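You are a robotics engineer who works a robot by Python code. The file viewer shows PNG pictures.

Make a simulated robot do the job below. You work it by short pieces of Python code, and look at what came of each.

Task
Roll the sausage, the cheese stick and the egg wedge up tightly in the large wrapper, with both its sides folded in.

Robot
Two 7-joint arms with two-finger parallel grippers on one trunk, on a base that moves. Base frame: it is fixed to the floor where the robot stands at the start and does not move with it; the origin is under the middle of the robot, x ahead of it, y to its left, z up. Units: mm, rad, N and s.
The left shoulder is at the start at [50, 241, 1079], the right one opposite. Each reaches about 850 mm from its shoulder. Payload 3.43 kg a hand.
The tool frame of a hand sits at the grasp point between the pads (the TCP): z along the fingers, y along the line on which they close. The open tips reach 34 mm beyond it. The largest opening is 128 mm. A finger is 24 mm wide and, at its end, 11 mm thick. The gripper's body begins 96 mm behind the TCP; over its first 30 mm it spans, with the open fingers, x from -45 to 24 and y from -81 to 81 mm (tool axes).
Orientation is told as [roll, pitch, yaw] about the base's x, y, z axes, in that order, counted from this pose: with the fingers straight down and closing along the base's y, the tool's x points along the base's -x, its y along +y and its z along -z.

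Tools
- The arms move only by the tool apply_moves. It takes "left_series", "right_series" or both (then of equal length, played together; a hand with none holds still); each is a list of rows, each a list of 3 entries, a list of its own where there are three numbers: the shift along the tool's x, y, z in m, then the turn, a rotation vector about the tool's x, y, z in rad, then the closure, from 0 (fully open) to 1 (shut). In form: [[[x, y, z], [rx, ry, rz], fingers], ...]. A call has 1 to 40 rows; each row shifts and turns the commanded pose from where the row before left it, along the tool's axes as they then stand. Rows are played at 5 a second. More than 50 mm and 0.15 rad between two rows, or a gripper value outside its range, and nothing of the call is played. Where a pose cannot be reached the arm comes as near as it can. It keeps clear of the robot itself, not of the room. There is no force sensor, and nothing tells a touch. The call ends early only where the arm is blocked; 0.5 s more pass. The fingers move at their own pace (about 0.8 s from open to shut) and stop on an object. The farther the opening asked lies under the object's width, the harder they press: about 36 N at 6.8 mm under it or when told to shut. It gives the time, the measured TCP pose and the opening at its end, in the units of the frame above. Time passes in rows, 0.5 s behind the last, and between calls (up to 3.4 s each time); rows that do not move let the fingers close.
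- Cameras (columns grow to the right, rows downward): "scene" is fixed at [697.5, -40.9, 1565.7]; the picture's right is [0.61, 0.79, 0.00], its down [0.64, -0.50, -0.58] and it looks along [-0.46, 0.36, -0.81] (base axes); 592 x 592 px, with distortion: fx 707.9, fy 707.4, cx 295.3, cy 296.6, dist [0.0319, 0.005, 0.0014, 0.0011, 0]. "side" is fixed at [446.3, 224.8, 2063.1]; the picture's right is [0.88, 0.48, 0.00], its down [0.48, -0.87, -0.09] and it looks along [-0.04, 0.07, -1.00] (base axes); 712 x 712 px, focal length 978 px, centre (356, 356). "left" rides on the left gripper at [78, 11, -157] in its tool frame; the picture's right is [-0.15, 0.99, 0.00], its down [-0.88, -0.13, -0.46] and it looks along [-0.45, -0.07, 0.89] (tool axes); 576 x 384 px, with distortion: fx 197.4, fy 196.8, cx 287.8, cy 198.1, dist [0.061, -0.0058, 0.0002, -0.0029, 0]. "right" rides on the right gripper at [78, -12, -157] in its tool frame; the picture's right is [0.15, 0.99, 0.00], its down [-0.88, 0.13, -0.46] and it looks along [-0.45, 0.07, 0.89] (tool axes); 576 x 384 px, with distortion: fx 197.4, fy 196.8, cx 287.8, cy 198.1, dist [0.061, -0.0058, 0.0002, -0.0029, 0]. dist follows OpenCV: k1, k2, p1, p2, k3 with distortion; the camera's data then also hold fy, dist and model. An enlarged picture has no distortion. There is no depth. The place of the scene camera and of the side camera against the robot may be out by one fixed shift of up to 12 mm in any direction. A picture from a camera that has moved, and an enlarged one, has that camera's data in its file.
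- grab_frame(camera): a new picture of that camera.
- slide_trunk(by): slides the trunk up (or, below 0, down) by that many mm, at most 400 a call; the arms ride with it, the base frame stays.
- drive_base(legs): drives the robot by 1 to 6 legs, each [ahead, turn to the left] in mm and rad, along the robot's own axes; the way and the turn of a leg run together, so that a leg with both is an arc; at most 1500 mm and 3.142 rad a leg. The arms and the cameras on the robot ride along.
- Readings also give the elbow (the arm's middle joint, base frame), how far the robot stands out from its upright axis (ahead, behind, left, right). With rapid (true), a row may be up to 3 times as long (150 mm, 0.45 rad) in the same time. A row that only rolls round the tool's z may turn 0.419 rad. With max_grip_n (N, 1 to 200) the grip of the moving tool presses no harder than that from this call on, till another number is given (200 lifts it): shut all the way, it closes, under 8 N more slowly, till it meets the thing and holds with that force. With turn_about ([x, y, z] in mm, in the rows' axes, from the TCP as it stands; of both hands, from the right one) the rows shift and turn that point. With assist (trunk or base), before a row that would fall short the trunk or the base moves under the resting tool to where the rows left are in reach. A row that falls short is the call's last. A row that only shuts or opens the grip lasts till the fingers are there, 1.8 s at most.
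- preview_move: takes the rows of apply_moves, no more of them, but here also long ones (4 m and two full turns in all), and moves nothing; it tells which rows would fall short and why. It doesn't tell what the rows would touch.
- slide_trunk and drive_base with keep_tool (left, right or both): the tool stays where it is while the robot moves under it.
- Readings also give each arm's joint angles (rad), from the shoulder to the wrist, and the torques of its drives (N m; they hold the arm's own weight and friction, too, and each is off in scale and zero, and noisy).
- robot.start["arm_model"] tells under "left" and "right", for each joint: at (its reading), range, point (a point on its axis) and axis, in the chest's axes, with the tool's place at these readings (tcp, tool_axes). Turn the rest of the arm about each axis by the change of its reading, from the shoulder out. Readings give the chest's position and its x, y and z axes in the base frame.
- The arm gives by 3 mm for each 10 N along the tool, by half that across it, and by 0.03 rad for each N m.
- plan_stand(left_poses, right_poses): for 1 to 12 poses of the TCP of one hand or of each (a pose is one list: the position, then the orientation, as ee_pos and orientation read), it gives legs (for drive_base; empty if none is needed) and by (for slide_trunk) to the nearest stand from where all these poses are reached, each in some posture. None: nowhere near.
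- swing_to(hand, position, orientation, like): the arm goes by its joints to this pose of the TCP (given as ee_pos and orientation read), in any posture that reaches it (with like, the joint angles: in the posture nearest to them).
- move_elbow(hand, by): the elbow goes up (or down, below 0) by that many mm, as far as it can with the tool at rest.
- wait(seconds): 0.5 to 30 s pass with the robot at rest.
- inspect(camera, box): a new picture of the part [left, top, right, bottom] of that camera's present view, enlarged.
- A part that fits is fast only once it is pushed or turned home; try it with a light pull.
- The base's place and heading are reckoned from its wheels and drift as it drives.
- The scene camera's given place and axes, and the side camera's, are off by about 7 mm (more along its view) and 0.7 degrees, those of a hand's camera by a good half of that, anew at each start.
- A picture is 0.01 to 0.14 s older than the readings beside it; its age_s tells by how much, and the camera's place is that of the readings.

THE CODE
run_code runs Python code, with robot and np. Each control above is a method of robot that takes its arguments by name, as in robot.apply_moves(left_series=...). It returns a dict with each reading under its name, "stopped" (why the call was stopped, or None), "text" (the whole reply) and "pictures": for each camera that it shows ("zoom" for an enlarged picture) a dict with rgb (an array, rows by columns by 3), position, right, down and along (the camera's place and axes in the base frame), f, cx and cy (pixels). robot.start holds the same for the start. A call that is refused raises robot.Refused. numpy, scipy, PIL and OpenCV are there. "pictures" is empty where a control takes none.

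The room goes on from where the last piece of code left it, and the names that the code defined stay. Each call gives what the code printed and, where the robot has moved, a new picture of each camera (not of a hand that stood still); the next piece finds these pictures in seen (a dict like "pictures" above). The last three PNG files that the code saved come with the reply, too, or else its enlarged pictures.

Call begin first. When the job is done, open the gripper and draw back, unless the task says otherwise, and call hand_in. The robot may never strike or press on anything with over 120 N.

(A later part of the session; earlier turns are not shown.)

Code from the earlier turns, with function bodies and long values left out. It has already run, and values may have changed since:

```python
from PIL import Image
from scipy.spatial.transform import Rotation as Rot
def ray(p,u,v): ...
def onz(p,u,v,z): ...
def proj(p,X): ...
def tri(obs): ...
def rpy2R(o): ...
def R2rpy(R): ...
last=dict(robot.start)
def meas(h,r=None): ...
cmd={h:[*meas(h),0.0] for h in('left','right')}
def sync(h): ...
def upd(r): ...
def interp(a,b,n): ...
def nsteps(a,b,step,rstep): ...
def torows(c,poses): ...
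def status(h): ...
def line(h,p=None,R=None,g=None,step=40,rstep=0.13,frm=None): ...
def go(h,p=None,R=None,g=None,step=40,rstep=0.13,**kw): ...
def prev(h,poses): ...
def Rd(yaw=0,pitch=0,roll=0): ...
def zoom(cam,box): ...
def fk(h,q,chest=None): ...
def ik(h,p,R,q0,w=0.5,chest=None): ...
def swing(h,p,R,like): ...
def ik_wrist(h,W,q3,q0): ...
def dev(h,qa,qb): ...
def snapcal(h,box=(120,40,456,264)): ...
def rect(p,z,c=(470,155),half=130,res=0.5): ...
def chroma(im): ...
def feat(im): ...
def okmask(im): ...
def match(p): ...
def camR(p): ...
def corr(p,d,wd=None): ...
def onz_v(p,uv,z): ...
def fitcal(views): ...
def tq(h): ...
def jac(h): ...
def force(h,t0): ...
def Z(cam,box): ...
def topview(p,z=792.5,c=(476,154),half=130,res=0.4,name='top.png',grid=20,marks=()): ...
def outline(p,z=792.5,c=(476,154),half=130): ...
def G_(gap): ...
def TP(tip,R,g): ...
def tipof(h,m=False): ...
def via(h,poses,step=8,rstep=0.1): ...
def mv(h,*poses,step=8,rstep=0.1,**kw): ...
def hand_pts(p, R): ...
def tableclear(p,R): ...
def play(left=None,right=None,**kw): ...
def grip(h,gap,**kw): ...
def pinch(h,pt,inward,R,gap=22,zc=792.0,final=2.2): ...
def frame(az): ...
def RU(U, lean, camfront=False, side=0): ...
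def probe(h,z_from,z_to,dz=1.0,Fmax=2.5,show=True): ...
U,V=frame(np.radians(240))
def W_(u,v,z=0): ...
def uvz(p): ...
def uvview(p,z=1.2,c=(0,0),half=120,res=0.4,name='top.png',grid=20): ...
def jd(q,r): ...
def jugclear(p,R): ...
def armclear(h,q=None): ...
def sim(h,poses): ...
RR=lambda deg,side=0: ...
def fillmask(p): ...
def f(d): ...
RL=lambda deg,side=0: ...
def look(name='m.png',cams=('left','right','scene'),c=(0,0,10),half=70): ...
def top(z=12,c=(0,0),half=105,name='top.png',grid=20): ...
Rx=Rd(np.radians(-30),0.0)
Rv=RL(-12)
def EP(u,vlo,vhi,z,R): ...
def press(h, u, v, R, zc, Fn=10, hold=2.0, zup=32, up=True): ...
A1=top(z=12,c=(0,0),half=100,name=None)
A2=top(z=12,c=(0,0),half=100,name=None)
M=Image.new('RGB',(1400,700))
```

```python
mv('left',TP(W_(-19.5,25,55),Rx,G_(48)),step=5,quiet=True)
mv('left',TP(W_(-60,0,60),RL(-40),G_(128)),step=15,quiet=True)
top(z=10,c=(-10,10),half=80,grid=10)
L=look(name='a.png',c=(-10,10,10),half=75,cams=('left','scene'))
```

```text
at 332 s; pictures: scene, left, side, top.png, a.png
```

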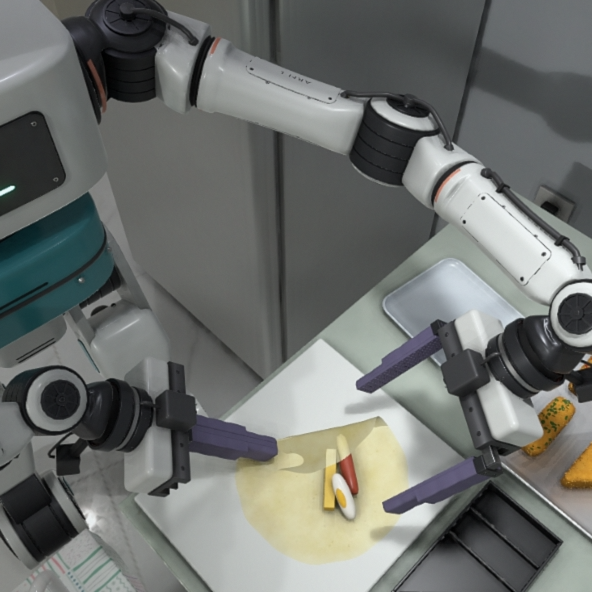

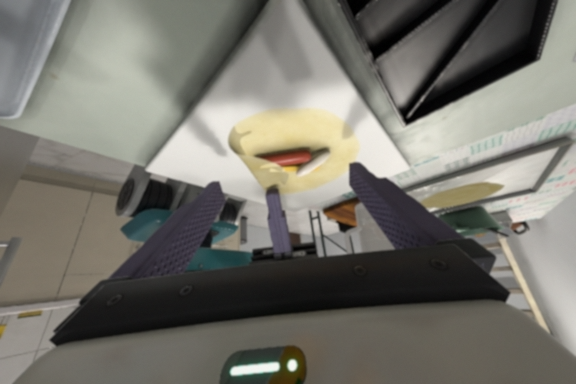

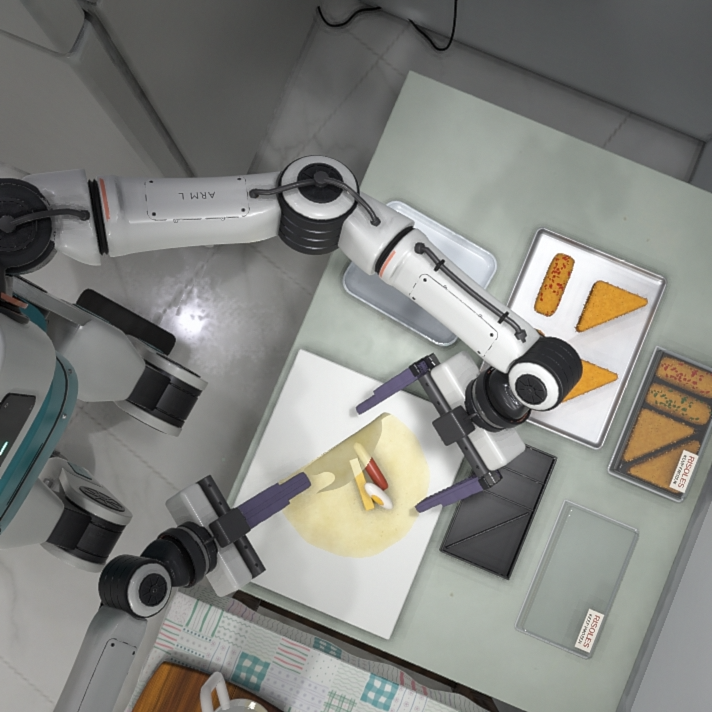

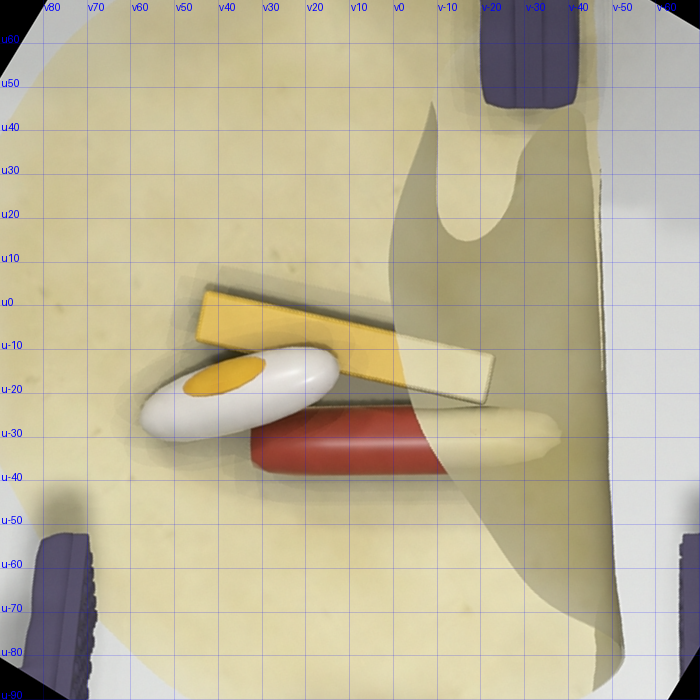

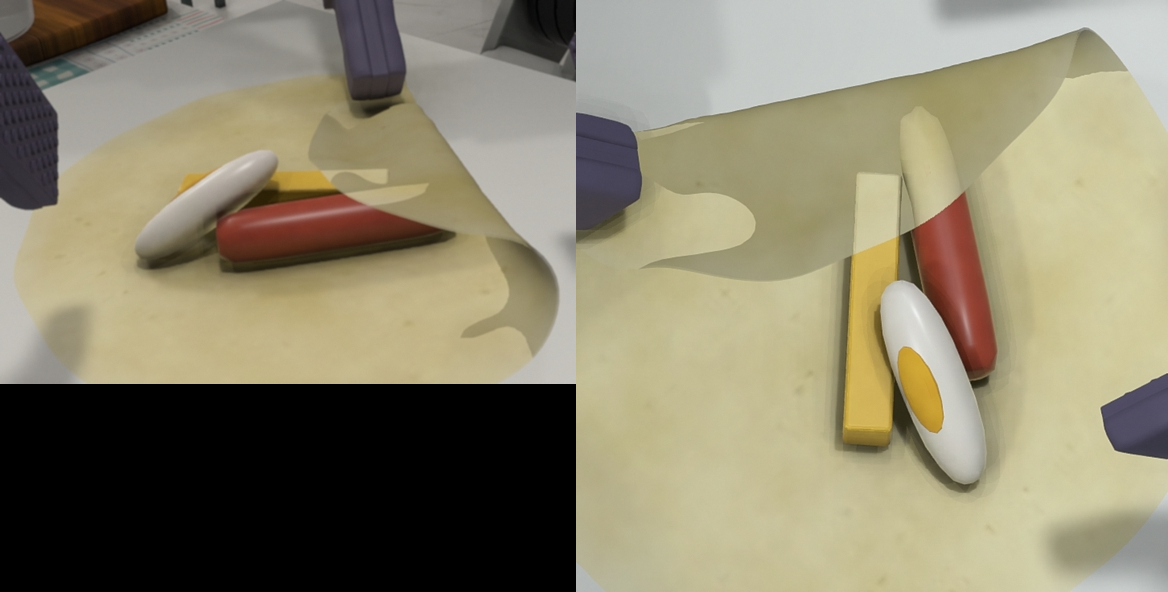

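```python
grip('left',0)
def RY(deg): return Rot.from_rotvec([0,0,np.radians(deg)]).as_matrix()@RL(0)
Rn=RY(14)
print(Rn[:,1]@U,Rn[:,1]@V)
mv('left',TP(W_(-10.5,-4,50),Rn,1),step=15,quiet=True)
mv('left',TP(W_(-10.5,-4,23),Rn,1),step=5);print(uvz(tipof('left',True)).round(1))
a=Z('left',[220,110,360,230])
mv('left',TP(W_(-13,7,21),Rn,1),TP(W_(-16,20,19.5),Rn,1),step=1.5);print(uvz(tipof('left',True)).round(1))
L=look(name='a.png',c=(-15,25,10),half=65,cams=('left','scene'))
```

```text
left gap 0.0
-0.24192189559966767 0.9702957262759965
left pos [477.5 185.1 846.5] rpy [ 0.     0.002 -1.852] gap 0.0 err [-0.9  1.3 -1.8] [ 0.002 -0.001 -0.002]
[-11.2  -5.4  21.2]
left pos [501.  176.5 844.5] rpy [-0.002  0.002 -1.852] gap 0.0 err [-0.9 -0.1 -0.3] [ 0.002  0.001 -0.002]
[-15.5  19.1  19.2]
at 341 s; pictures: scene, left, side, a.png
```

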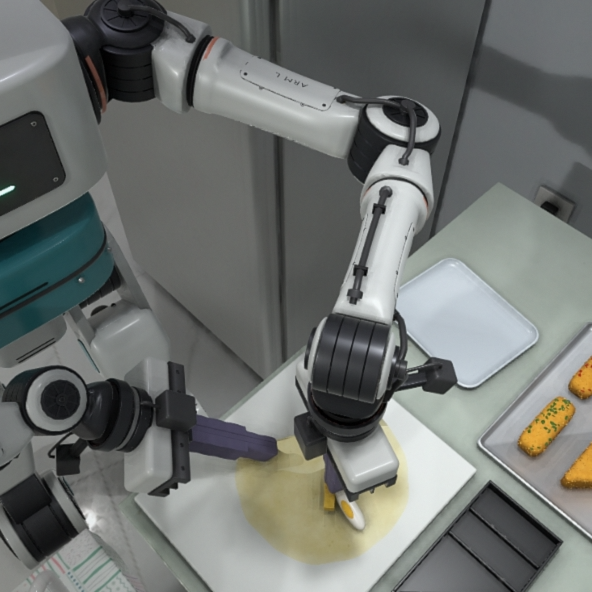

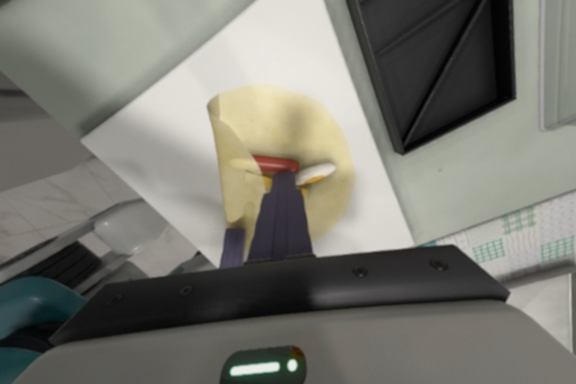

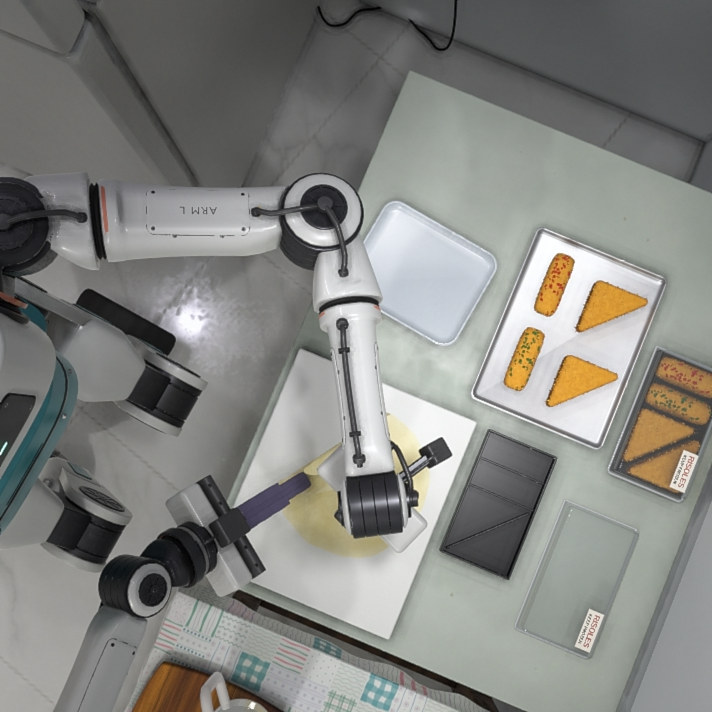

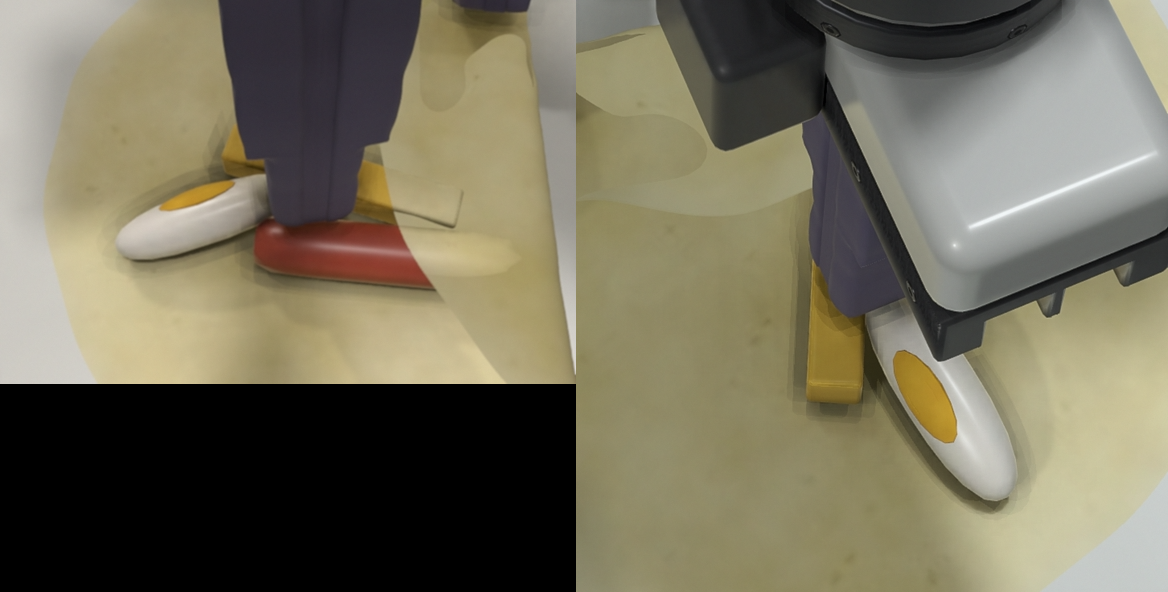

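```python
mv('left',TP(W_(-16,20,55),Rn,1),step=6,quiet=True)
mv('left',TP(W_(-65,0,60),RL(-40),G_(128)),step=15,quiet=True)
top(z=10,c=(-15,20),half=70,grid=10)
L=look(name='a.png',c=(-15,20,10),half=70,cams=('left','scene'))
```

```text
at 344 s; pictures: scene, left, side, top.png, a.png
```

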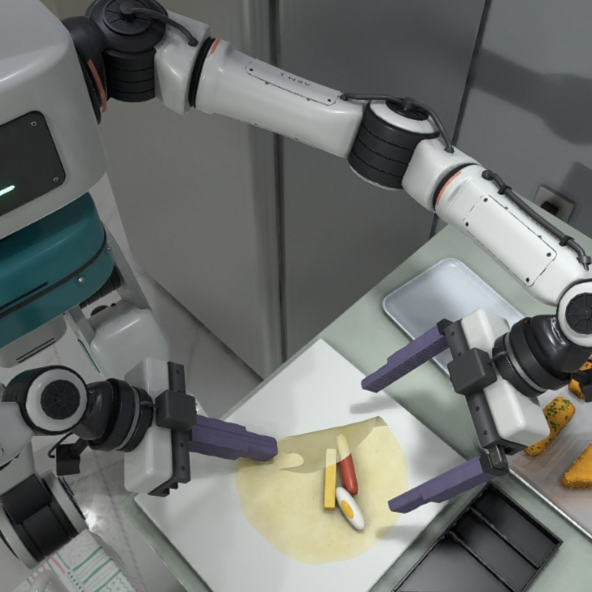

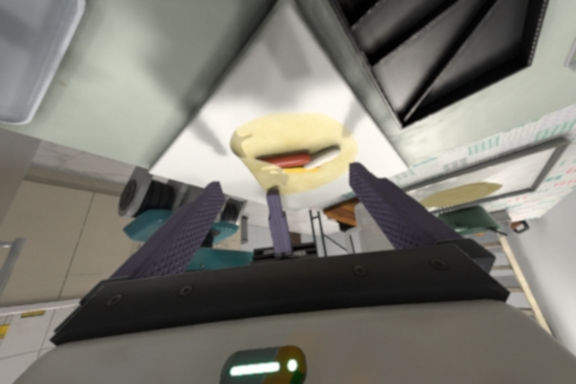

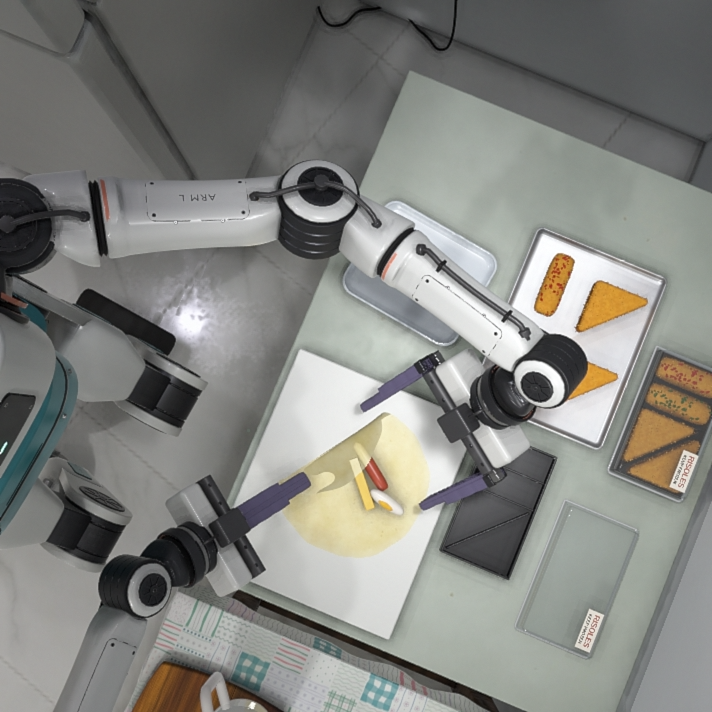

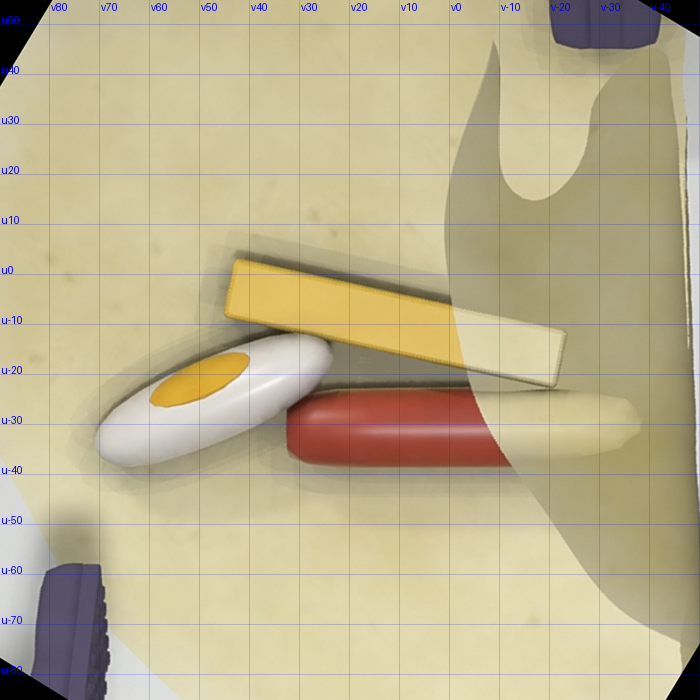

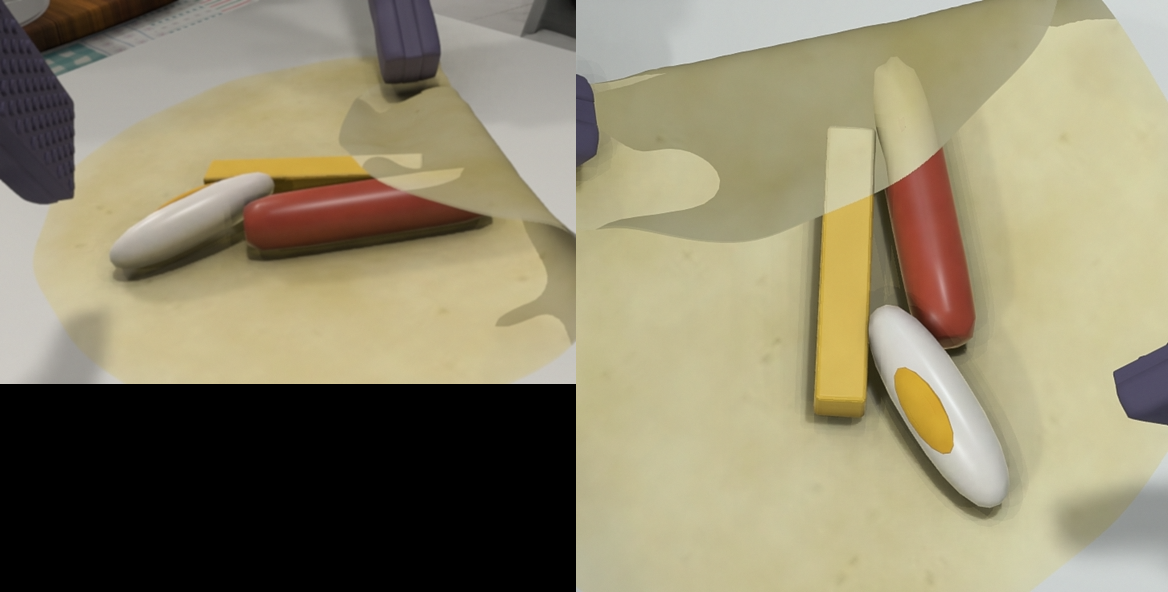

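```python
def RX(deg=0,tilt=0):
    # closing axis along U (turned by deg about z); tilt>0 dips things held toward -V
    R=Rot.from_rotvec([0,0,np.radians(deg)]).as_matrix()@Rx
    return R@Rot.from_rotvec([0,np.radians(tilt),0]).as_matrix()
Rg=RX(22);print('tool x',(Rg[:,0]@U).round(2),(Rg[:,0]@V).round(2),'tilt check',RX(0,10)[:,0].round(2))
mv('left',TP(W_(-30,30,70),RL(-10),G_(27)),TP(W_(-29.2,57.2,45),Rg,G_(27)),step=15,quiet=True);grip('left',27)
mv('left',TP(W_(-29.2,57.2,23),Rg,G_(27)),step=6);print(uvz(tipof('left',True)).round(1))
a=Z('left',[230,120,350,230])
mv('left',TP(W_(-29.2,57.2,5.5),Rg,G_(27)),step=3);print(uvz(tipof('left',True)).round(1))
a=Z('left',[230,120,350,230])
```

```text
tool x 0.37 -0.93 tilt check [-0.85  0.49  0.17]
left gap 27.0
left pos [539.3 169.6 846.5] rpy [ 0.001 -0.001 -0.138] gap 27.0 err [-1.5  0.2 -1.8] [ 0.001 -0.001  0.002]
[-28.7  55.9  21.2]
left pos [541.  169.9 829.6] rpy [ 0.001 -0.001 -0.138] gap 27.0 err [ 0.2  0.5 -1.2] [ 0.001 -0.001  0.002]
[-29.8  57.2   4.3]
at 353 s; pictures: scene, left, side, 738_zoom.png, 741_zoom.png
```

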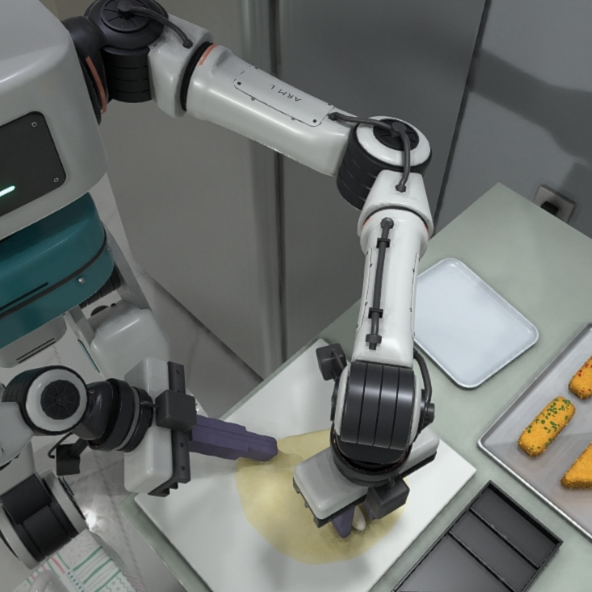

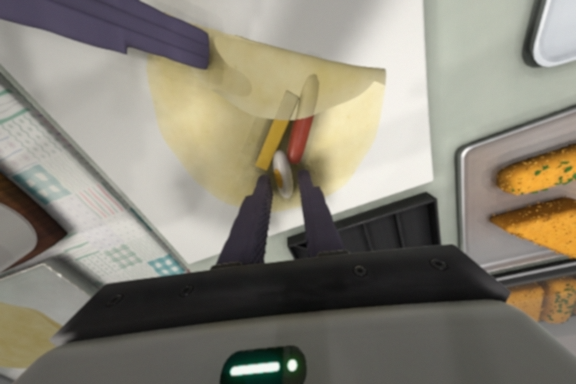

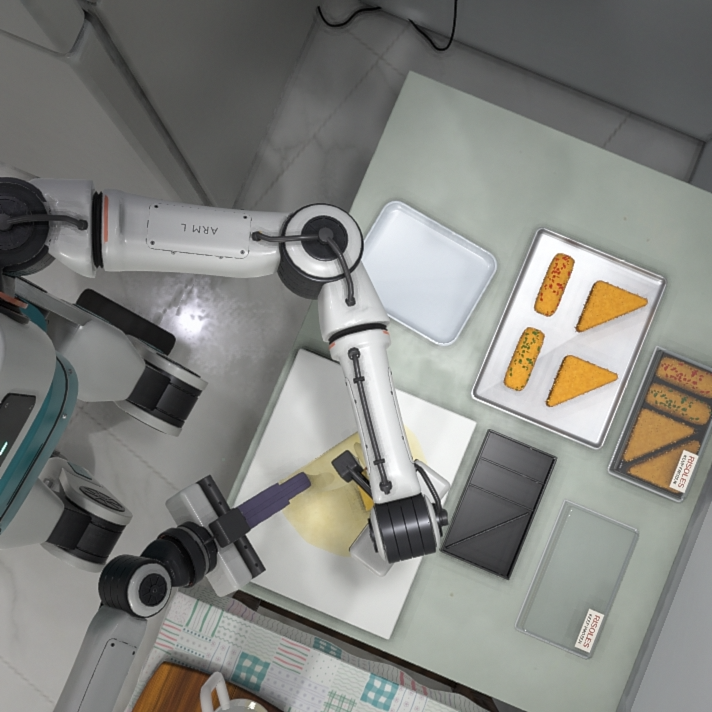

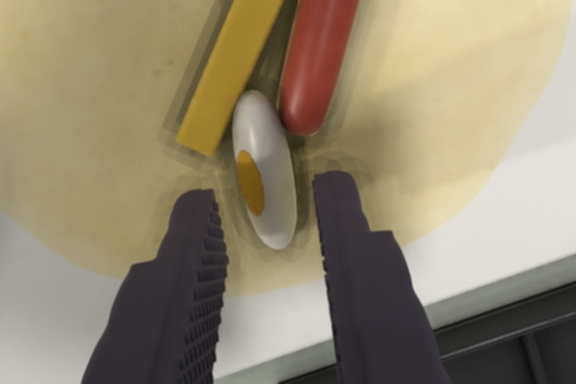

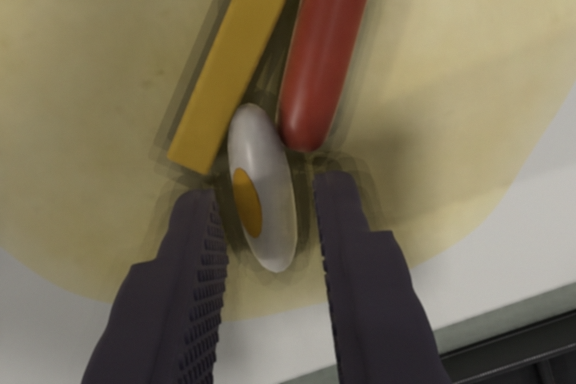

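```python
mv('left',TP(W_(-28.0,55.3,5.5),Rg,G_(27)),quiet=True)
grip('left',9,max_grip_n=3)
mv('left',TP(W_(-31,63,30),Rg,G_(9)),step=4);print(last['left_finger_gap'])
a=Z('left',[230,120,350,230])
mv('left',TP(W_(22,72,30),RX(0),G_(9)),step=10)
mv('left',TP(W_(22,72,5.5),RX(0),G_(9)),step=4)
grip('left',28,max_grip_n=200)
mv('left',TP(W_(22,72,45),RX(0),G_(28)),step=8,quiet=True)
mv('left',TP(W_(-30,20,70),RL(-10),G_(28)),TP(W_(-65,0,60),RL(-40),G_(128)),step=15,quiet=True)
top(z=10,c=(-5,25),half=80,grid=10);
```

```text
left gap 14.8
left pos [545.5 168.9 854.6] rpy [ 0.003 -0.002 -0.139] gap 14.8 err [-1.2  0.8 -0.7] [ 0.003 -0.002  0.001]
14.8
left pos [527.6 116.9 853.4] rpy [ 0.001 -0.004 -0.522] gap 14.8 err [-0.4 -0.8 -1.9] [-0.001 -0.004  0.002]
left pos [526.4 119.3 829. ] rpy [-0.001 -0.004 -0.521] gap 14.8 err [-1.6  1.6 -1.8] [-0.003 -0.003  0.003]
left gap 27.4
at 368 s; pictures: scene, left, side, top.png
```

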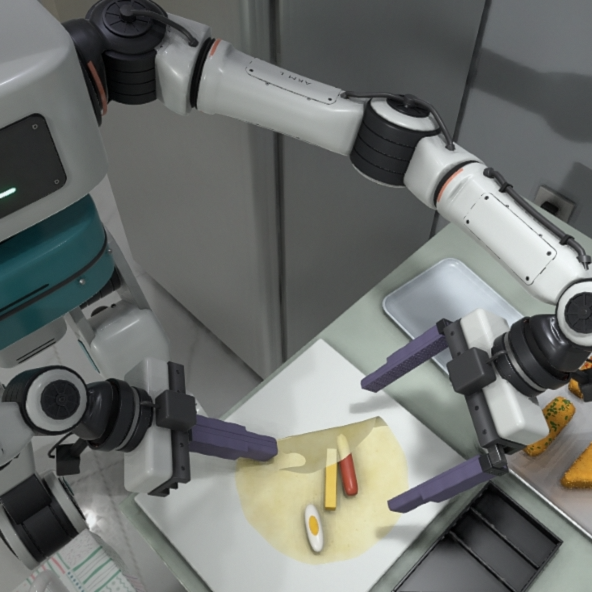

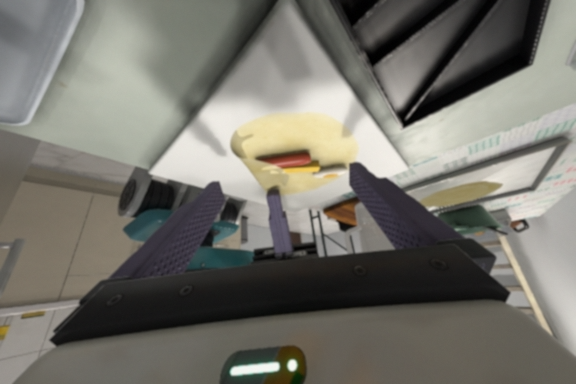

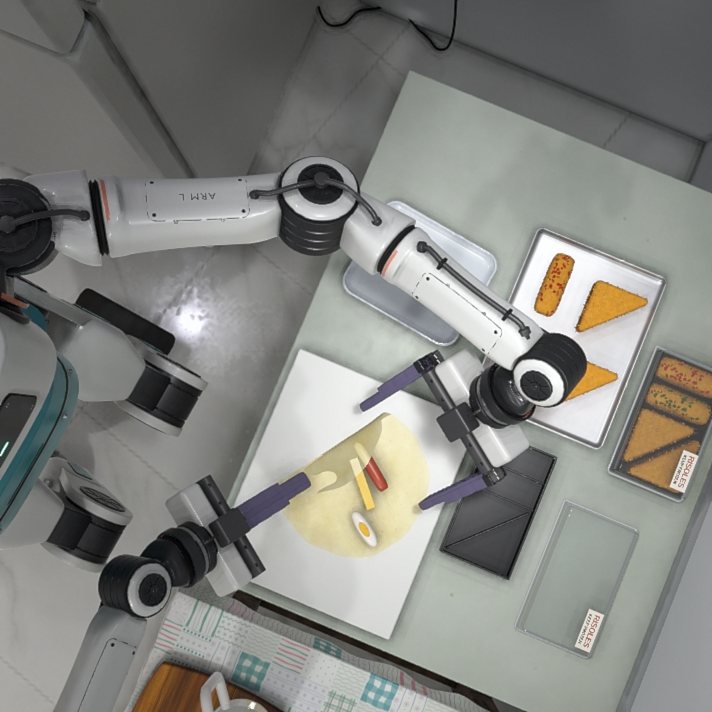

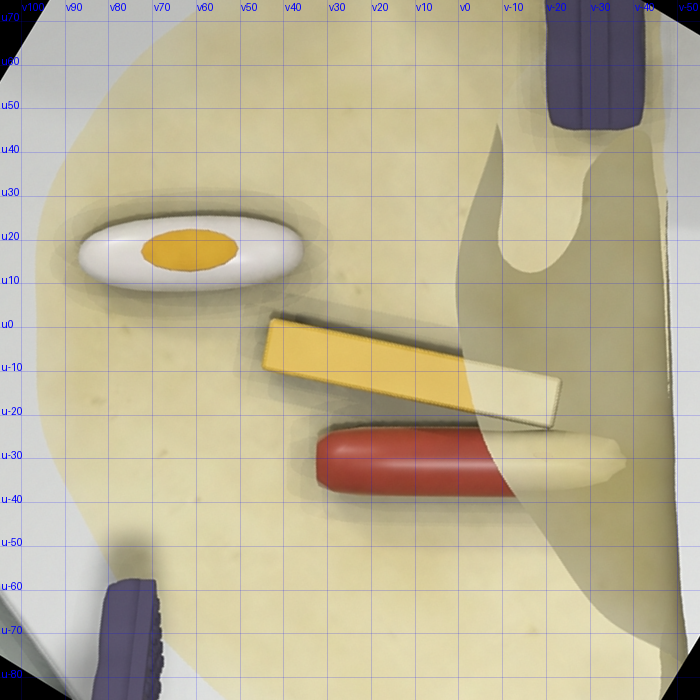

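```python
mv('left',TP(W_(-30,10,70),RL(-10),G_(50)),TP(W_(-19.5,18.5,50),Rx,G_(50)),step=15,quiet=True);grip('left',50)
mv('left',TP(W_(-19.5,18.5,22),Rx,G_(50)),step=6);print(uvz(tipof('left',True)).round(1))
a=Z('left',[220,110,360,230])
uvview(a,z=14,c=(-15,15),half=50,res=0.15,grid=10);
```

```text
left gap 50.2
left pos [502.3 181.4 845.6] rpy [-0.002 -0.001 -0.527] gap 50.2 err [-0.1  1.  -1.7] [-0.002  0.    -0.003]
[-20.3  17.9  20.3]
at 375 s; pictures: scene, left, side, top.png
```

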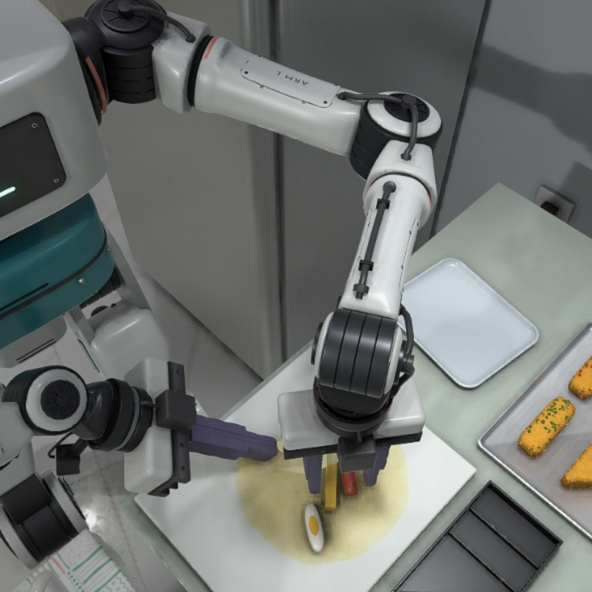

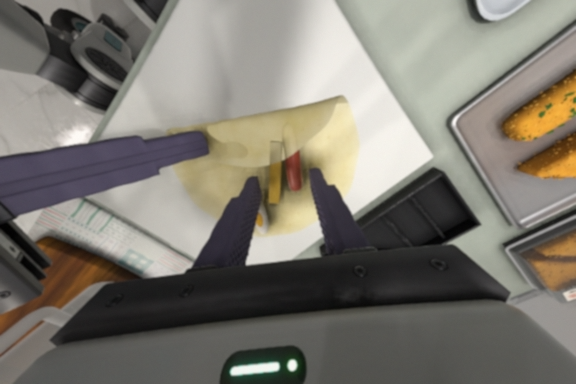

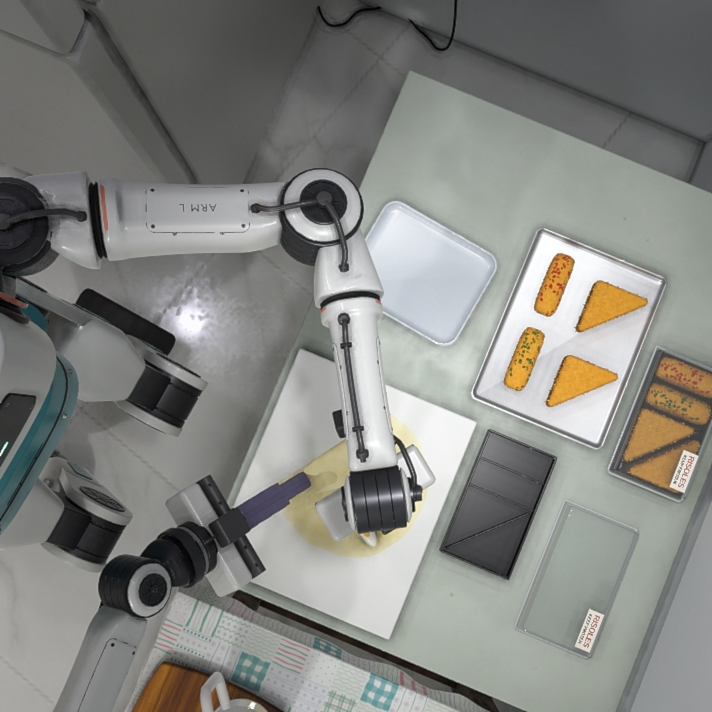

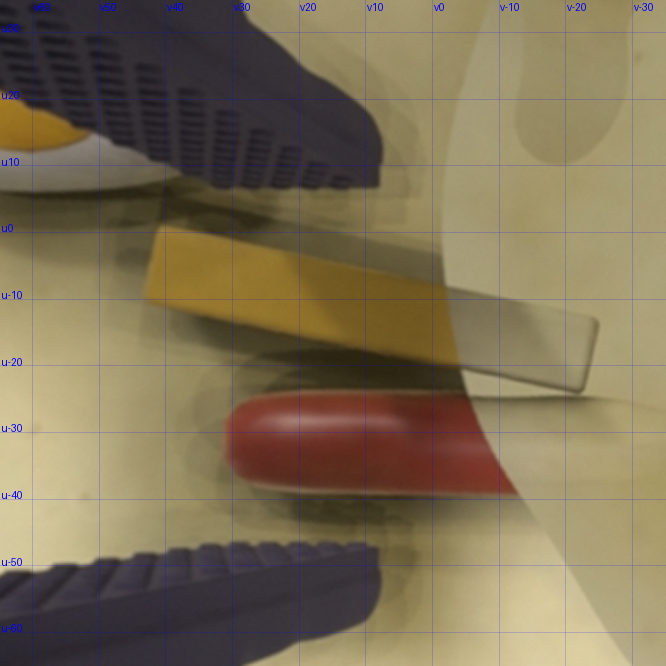

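```python
mv('left',TP(W_(-19.5,18.5,6.5),Rx,G_(50)),step=4,quiet=True)
mv('left',TP(W_(-27,18.5,6.5),Rx,G_(50)),step=2);print(uvz(tipof('left',True)).round(1))
grip('left',24,max_grip_n=3)
a=Z('left',[220,110,360,230]);Image.fromarray(a['rgb']).save('a.png')
grip('left',36,max_grip_n=200)
mv('left',TP(W_(-27,18.5,50),Rx,G_(36)),step=8,quiet=True)
gp=112;g=G_(gp);Rv=RL(-5)
mv('left',TP(W_(-24,52-gp/2,50),Rv,g),step=15,quiet=True);grip('left',gp)
mv('left',TP(W_(-24,52-gp/2,7),Rv,g),step=5);print(uvz(tipof('left',True)).round(1))
mv('left',TP(W_(-24,34-gp/2,7),Rv,g),step=1.5);print(uvz(tipof('left',True)).round(1),last['left_finger_gap'])
mv('left',TP(W_(-24,39-gp/2,8),Rv,g),TP(W_(-24,39-gp/2,45),Rv,g),step=6,quiet=True)
mv('left',TP(W_(-65,0,60),RL(-40),G_(128)),step=15,quiet=True)
top(z=12,c=(-10,15),half=80,grid=10);
```

```text
left pos [504.7 187.3 831.3] rpy [-0.002 -0.001 -0.527] gap 50.2 err [-1.5  0.4 -0.5] [-0.002  0.    -0.003]
[-26.6  17.1   6. ]
left gap 26.4
left gap 36.4
left gap 112.5
left pos [485. 198. 831.] rpy [ 0.002 -0.088 -2.092] gap 112.5 err [-1.6 -0.1 -1.2] [-0.002 -0.001  0.003]
[-23.1  -5.3   5.8]
left pos [470.1 207.5 830.8] rpy [ 0.002 -0.088 -2.092] gap 112.5 err [-1.   0.4 -1.4] [-0.002 -0.001  0.003]
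[-23.9 -23.    5.6] 112.5
at 398 s; pictures: scene, left, side, a.png, top.png
```

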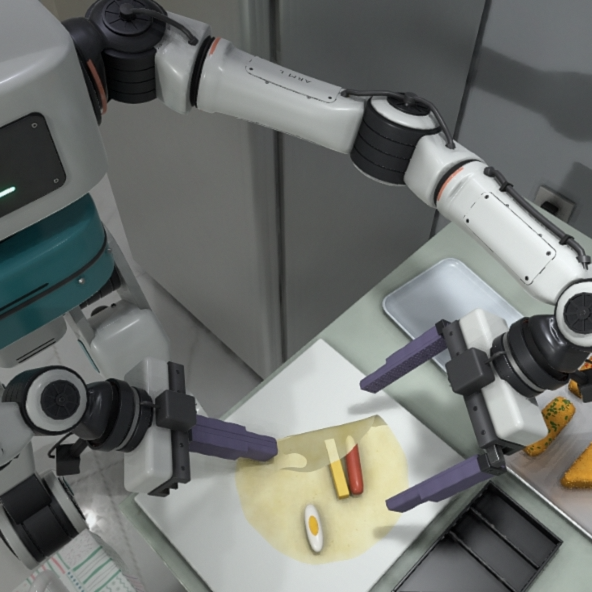

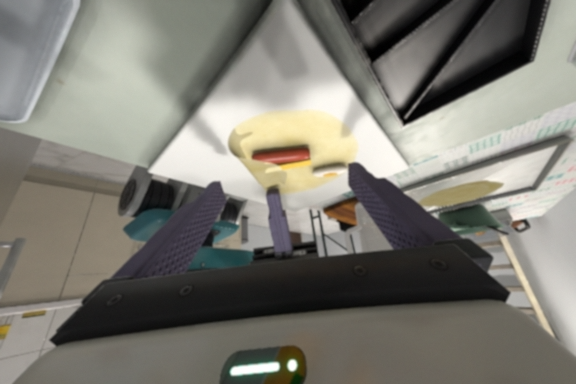

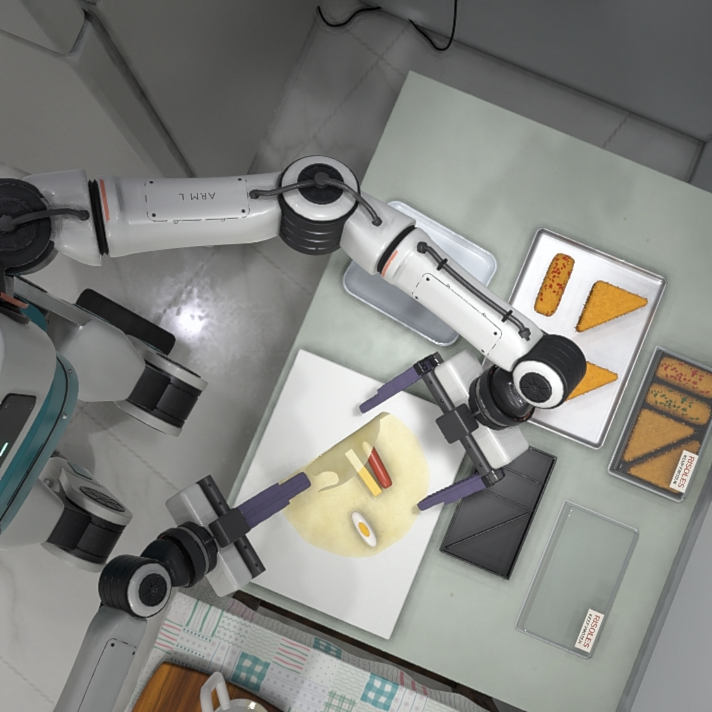

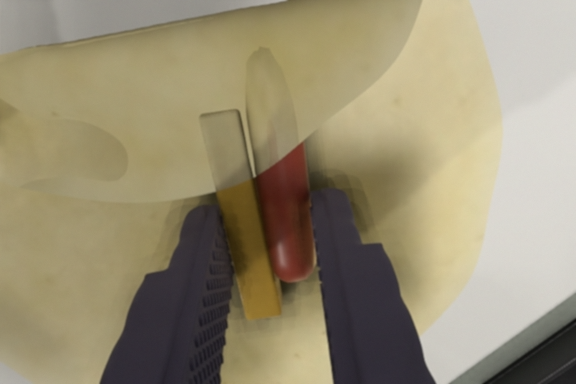

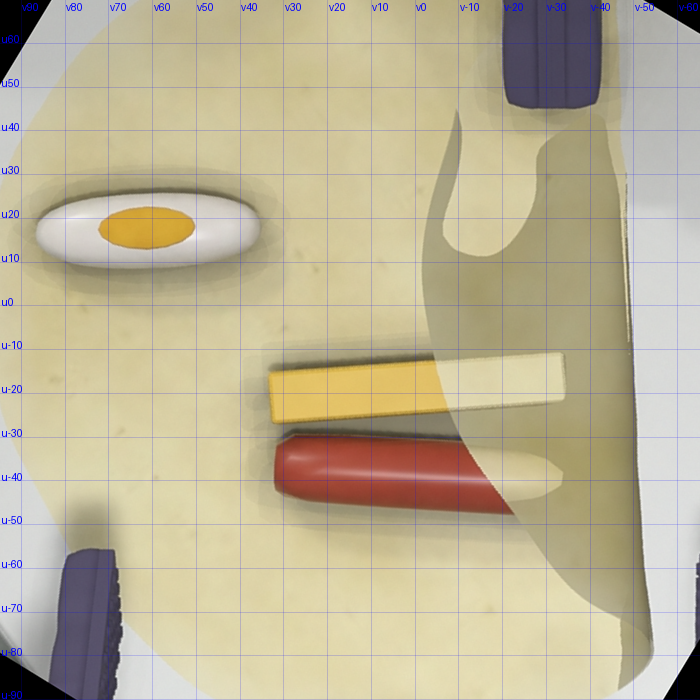

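```python
mv('left',TP(W_(-30,10,70),RL(-10),G_(46)),TP(W_(-30,15,50),Rx,G_(46)),step=15,quiet=True);grip('left',46)
mv('left',TP(W_(-30,15,6.5),Rx,G_(46)),step=4);print(uvz(tipof('left',True)).round(1))
mv('left',TP(W_(-26.5,15,6.5),Rx,G_(46)),step=2);print(uvz(tipof('left',True)).round(1))
grip('left',22,max_grip_n=4)
a=Z('left',[220,110,360,230]);Image.fromarray(a['rgb']).save('a.png')
grip('left',33,max_grip_n=200)
mv('left',TP(W_(-26.5,15,50),Rx,G_(33)),step=5,quiet=True)
mv('left',TP(W_(17.3,70,45),Rx,G_(27)),step=12,quiet=True);grip('left',27)
a=Z('left',[170,60,400,230])
uvview(a,z=10,c=(-10,20),half=70,res=0.2,grid=10);
```

```text
left gap 45.7
left pos [502.5 192.1 830. ] rpy [-0.003 -0.002 -0.522] gap 45.7 err [-2.1  0.9 -1.8] [-0.004 -0.     0.002]
[-29.6  12.8   4.7]
left pos [500.8 187.1 830.4] rpy [-0.003 -0.002 -0.522] gap 45.7 err [-2.1 -1.1 -1.4] [-0.004 -0.     0.002]
[-24.4  13.8   5.1]
left gap 26.4
left gap 33.0
left gap 27.0
at 417 s; pictures: scene, left, side, a.png, top.png
```

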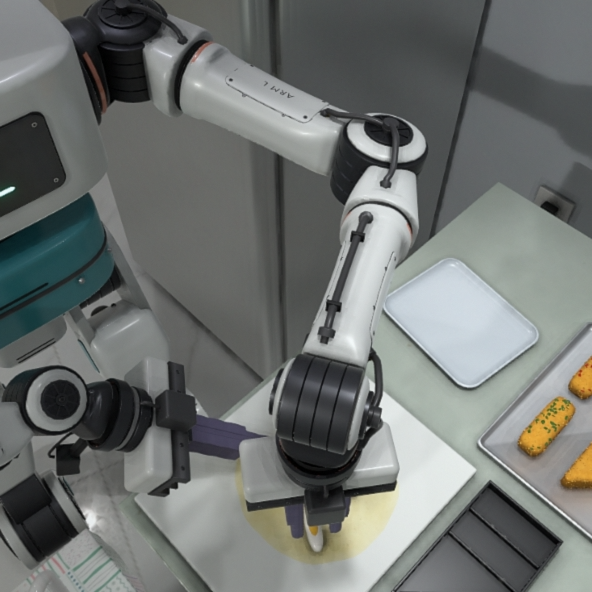

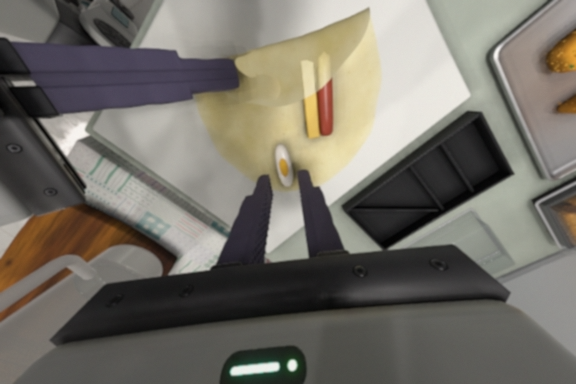

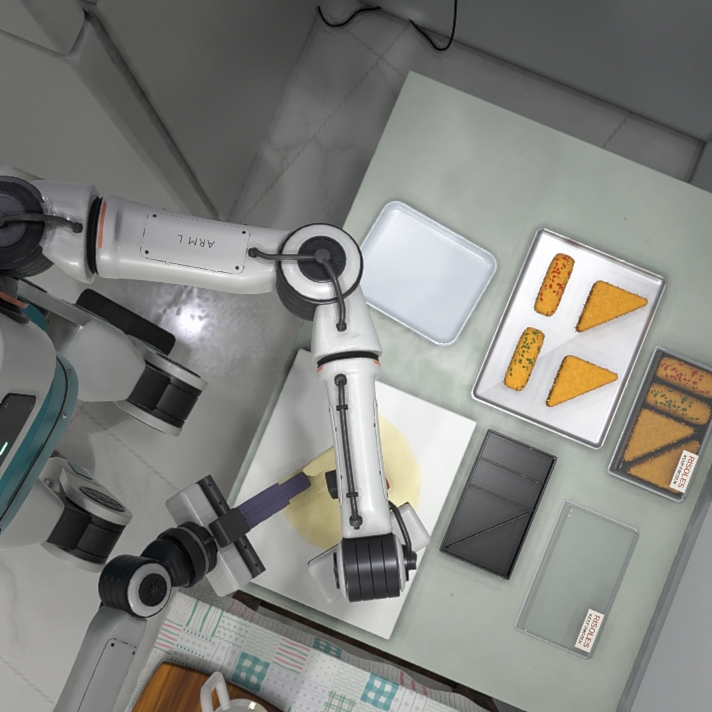

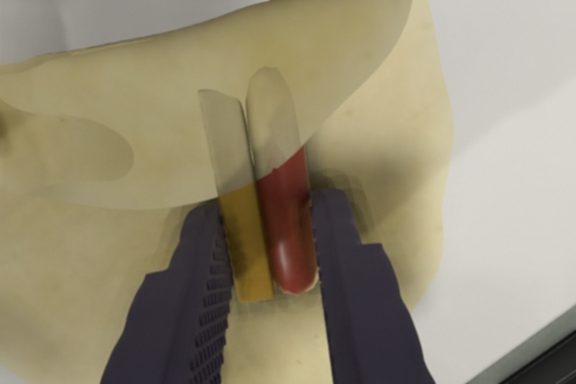

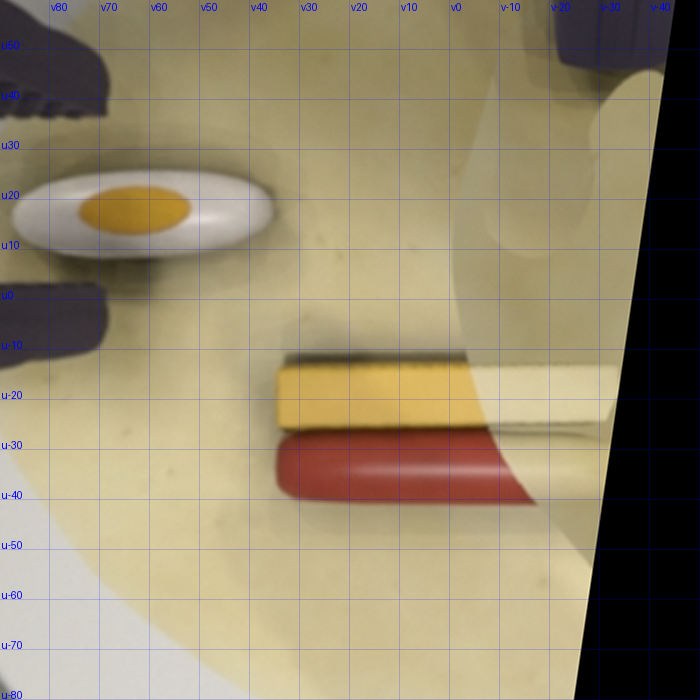

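```python
BOX=[((-12,-1,-96),(12,1,34),'f'),((-45,-81,-165),(24,81,-96),'b'),((-98,-26,-160),(-45,26,-102),'k'),((55,-32,-190),(105,32,-138),'c'),((-50,-50,-300),(50,50,-165),'w')]
def boxes(pose):
    p,R,g=pose;gap=128*(1-g);out=[]
    for lo,hi,n in BOX:
        if n=='f':
            out+=[((-12,gap/2,8),(12,gap/2+11,34)),((-12,-gap/2-11,8),(12,-gap/2,34)),((-13,gap/2,-96),(13,gap/2+19,8)),((-13,-gap/2-19,-96),(13,-gap/2,8))]
        else: out.append((lo,hi))
    return out
def hh(a,b):
    d=1e9
    for A,B in((a,b),(b,a)):
        P=np.concatenate([np.stack(np.meshgrid(*[np.linspace(l,h,max(2,int((h-l)/12)+1)) for l,h in zip(lo,hi)]),-1).reshape(-1,3) for lo,hi in boxes(A)])
        P=(P@A[1].T+A[0]-B[0])@B[1]
        for lo,hi in boxes(B): d=min(d,np.linalg.norm(np.maximum(np.maximum(np.array(lo)-P,P-np.array(hi)),0),axis=1).min())
    return d
_play3=play
def play(left=None,right=None,minhh=4,**kw):
    n=max(len(left or []),len(right or []))
    get=lambda v,h,i:(v[min(i,len(v)-1)] if v else tuple(cmd[h]))
    d=min(hh(get(left,'left',i),get(right,'right',i)) for i in list(range(0,n,3))+[n-1])
    if d<minhh: raise RuntimeError(f'hands too near {d:.0f}')
    return _play3(left=left,right=right,**kw)
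def seek(h,target,tol=0.8,n=3):
    # bring the measured tip to target (u,v,z) by small corrections
    for i in range(n):
        e=np.array(target)-uvz(tipof(h,True))
        if np.abs(e).max()<tol: break
        c=uvz(tipof(h))+0.7*e
        mv(h,TP(W_(*c),cmd[h][1],cmd[h][2]),quiet=True)
    print(h,'tip',uvz(tipof(h,True)).round(1),'cmd',uvz(tipof(h)).round(1))
mv('left',TP(W_(17.3,70,8),Rx,G_(27)),step=5,quiet=True)
seek('left',[17.3,69,6.6],tol=1.0)
grip('left',9,max_grip_n=5)
gt=uvz(tipof('left',True));print(gt)
mv('left',TP(W_(15,65,35),Rx,G_(9)),step=5)
a=Z('left',[230,120,350,230])
print(RX(0,-30)[:,0].round(2),hh(TP(W_(-2,20,20),RX(0,-30),G_(15)),cmd['right']))
```

```text
left tip [17.3 68.8  5.7] cmd [17.3 70.   8. ]
left gap 16.3
[19.17773014 69.0331474   6.400136  ]
left pos [525.6 127.1 857.9] rpy [-0.002 -0.002 -0.525] gap 16.3 err [ 0.2 -0.1 -2.4] [-0.003 -0.001 -0.001]
[-0.75  0.43 -0.5 ] 8.492896841757457
at 424 s; pictures: scene, left, side, 828_zoom.png
```

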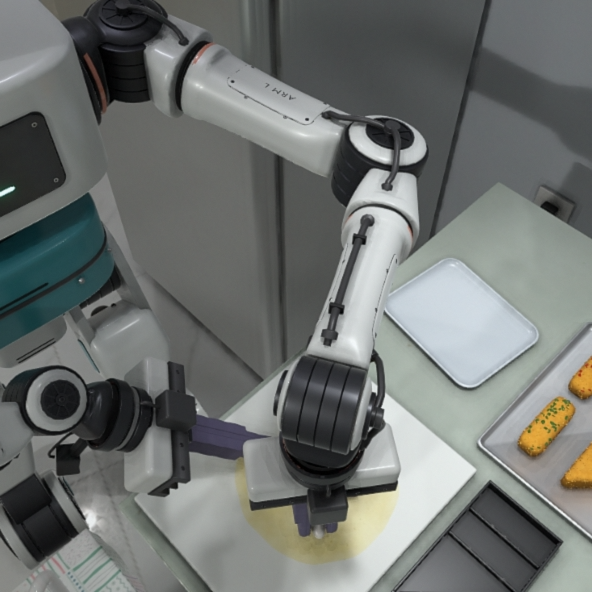

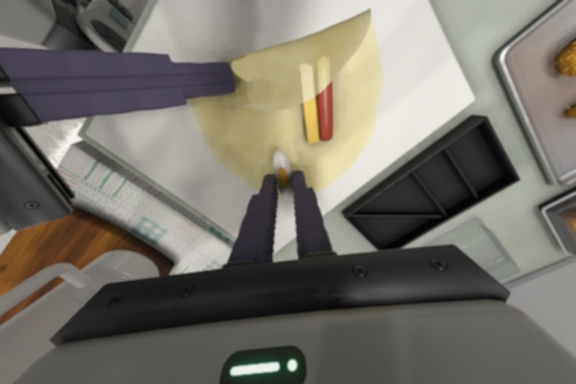

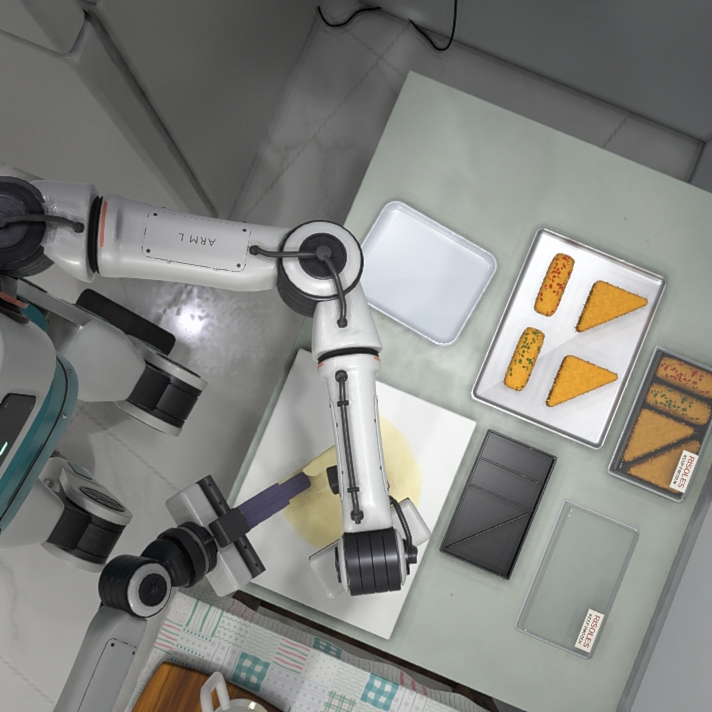

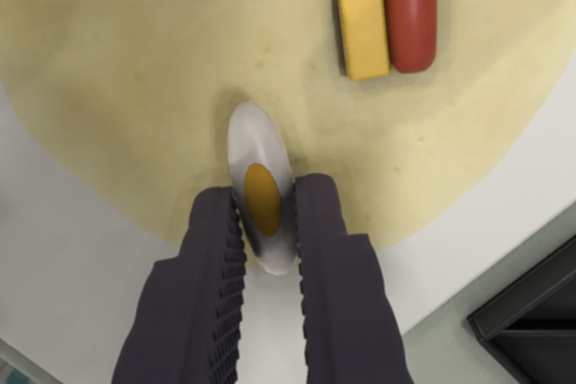

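```python
mv('right',TP(W_(54,-30,24),RR(48),G_(0)),step=4,quiet=True)
press('right',61,-33,RR(52),12.6,Fn=6,hold=0,up=False,zup=26)
def EG(u,v,z,tilt,gap=9):
    R=RX(0,-tilt);return TP(W_(u,v,z)-8*R[:,0]+2.8*R[:,2],R,G_(gap))
print(hh(EG(-2,5,20,30),cmd['right']))
mv('left',EG(-2,36,36,30),step=6,rstep=0.08,quiet=True)
mv('left',EG(-2,31,21,30),step=3)
def eggpos():
    p,R=meas('left');c=p+34*R[:,2]+8*R[:,0]-2.8*R[:,2];return uvz(c).round(1),uvz(c+25.5*R[:,0]).round(1)
print(eggpos())
L=look(name='a.png',c=(-5,10,10),half=50)
```

```text
right press [ 60.6 -33.7  12.7] F [-0.8  1.3 -4. ]
28.83463790859966
left pos [496.7 164.  841.5] rpy [ 0.001 -0.526 -0.523] gap 16.2 err [-0.3  0.7 -1.8] [-0.    -0.003  0.001]
(array([-2.5, 30.5, 19.2]), array([-2.5,  8.4,  6.4]))
at 431 s; pictures: scene, right, left, side, a.png
```

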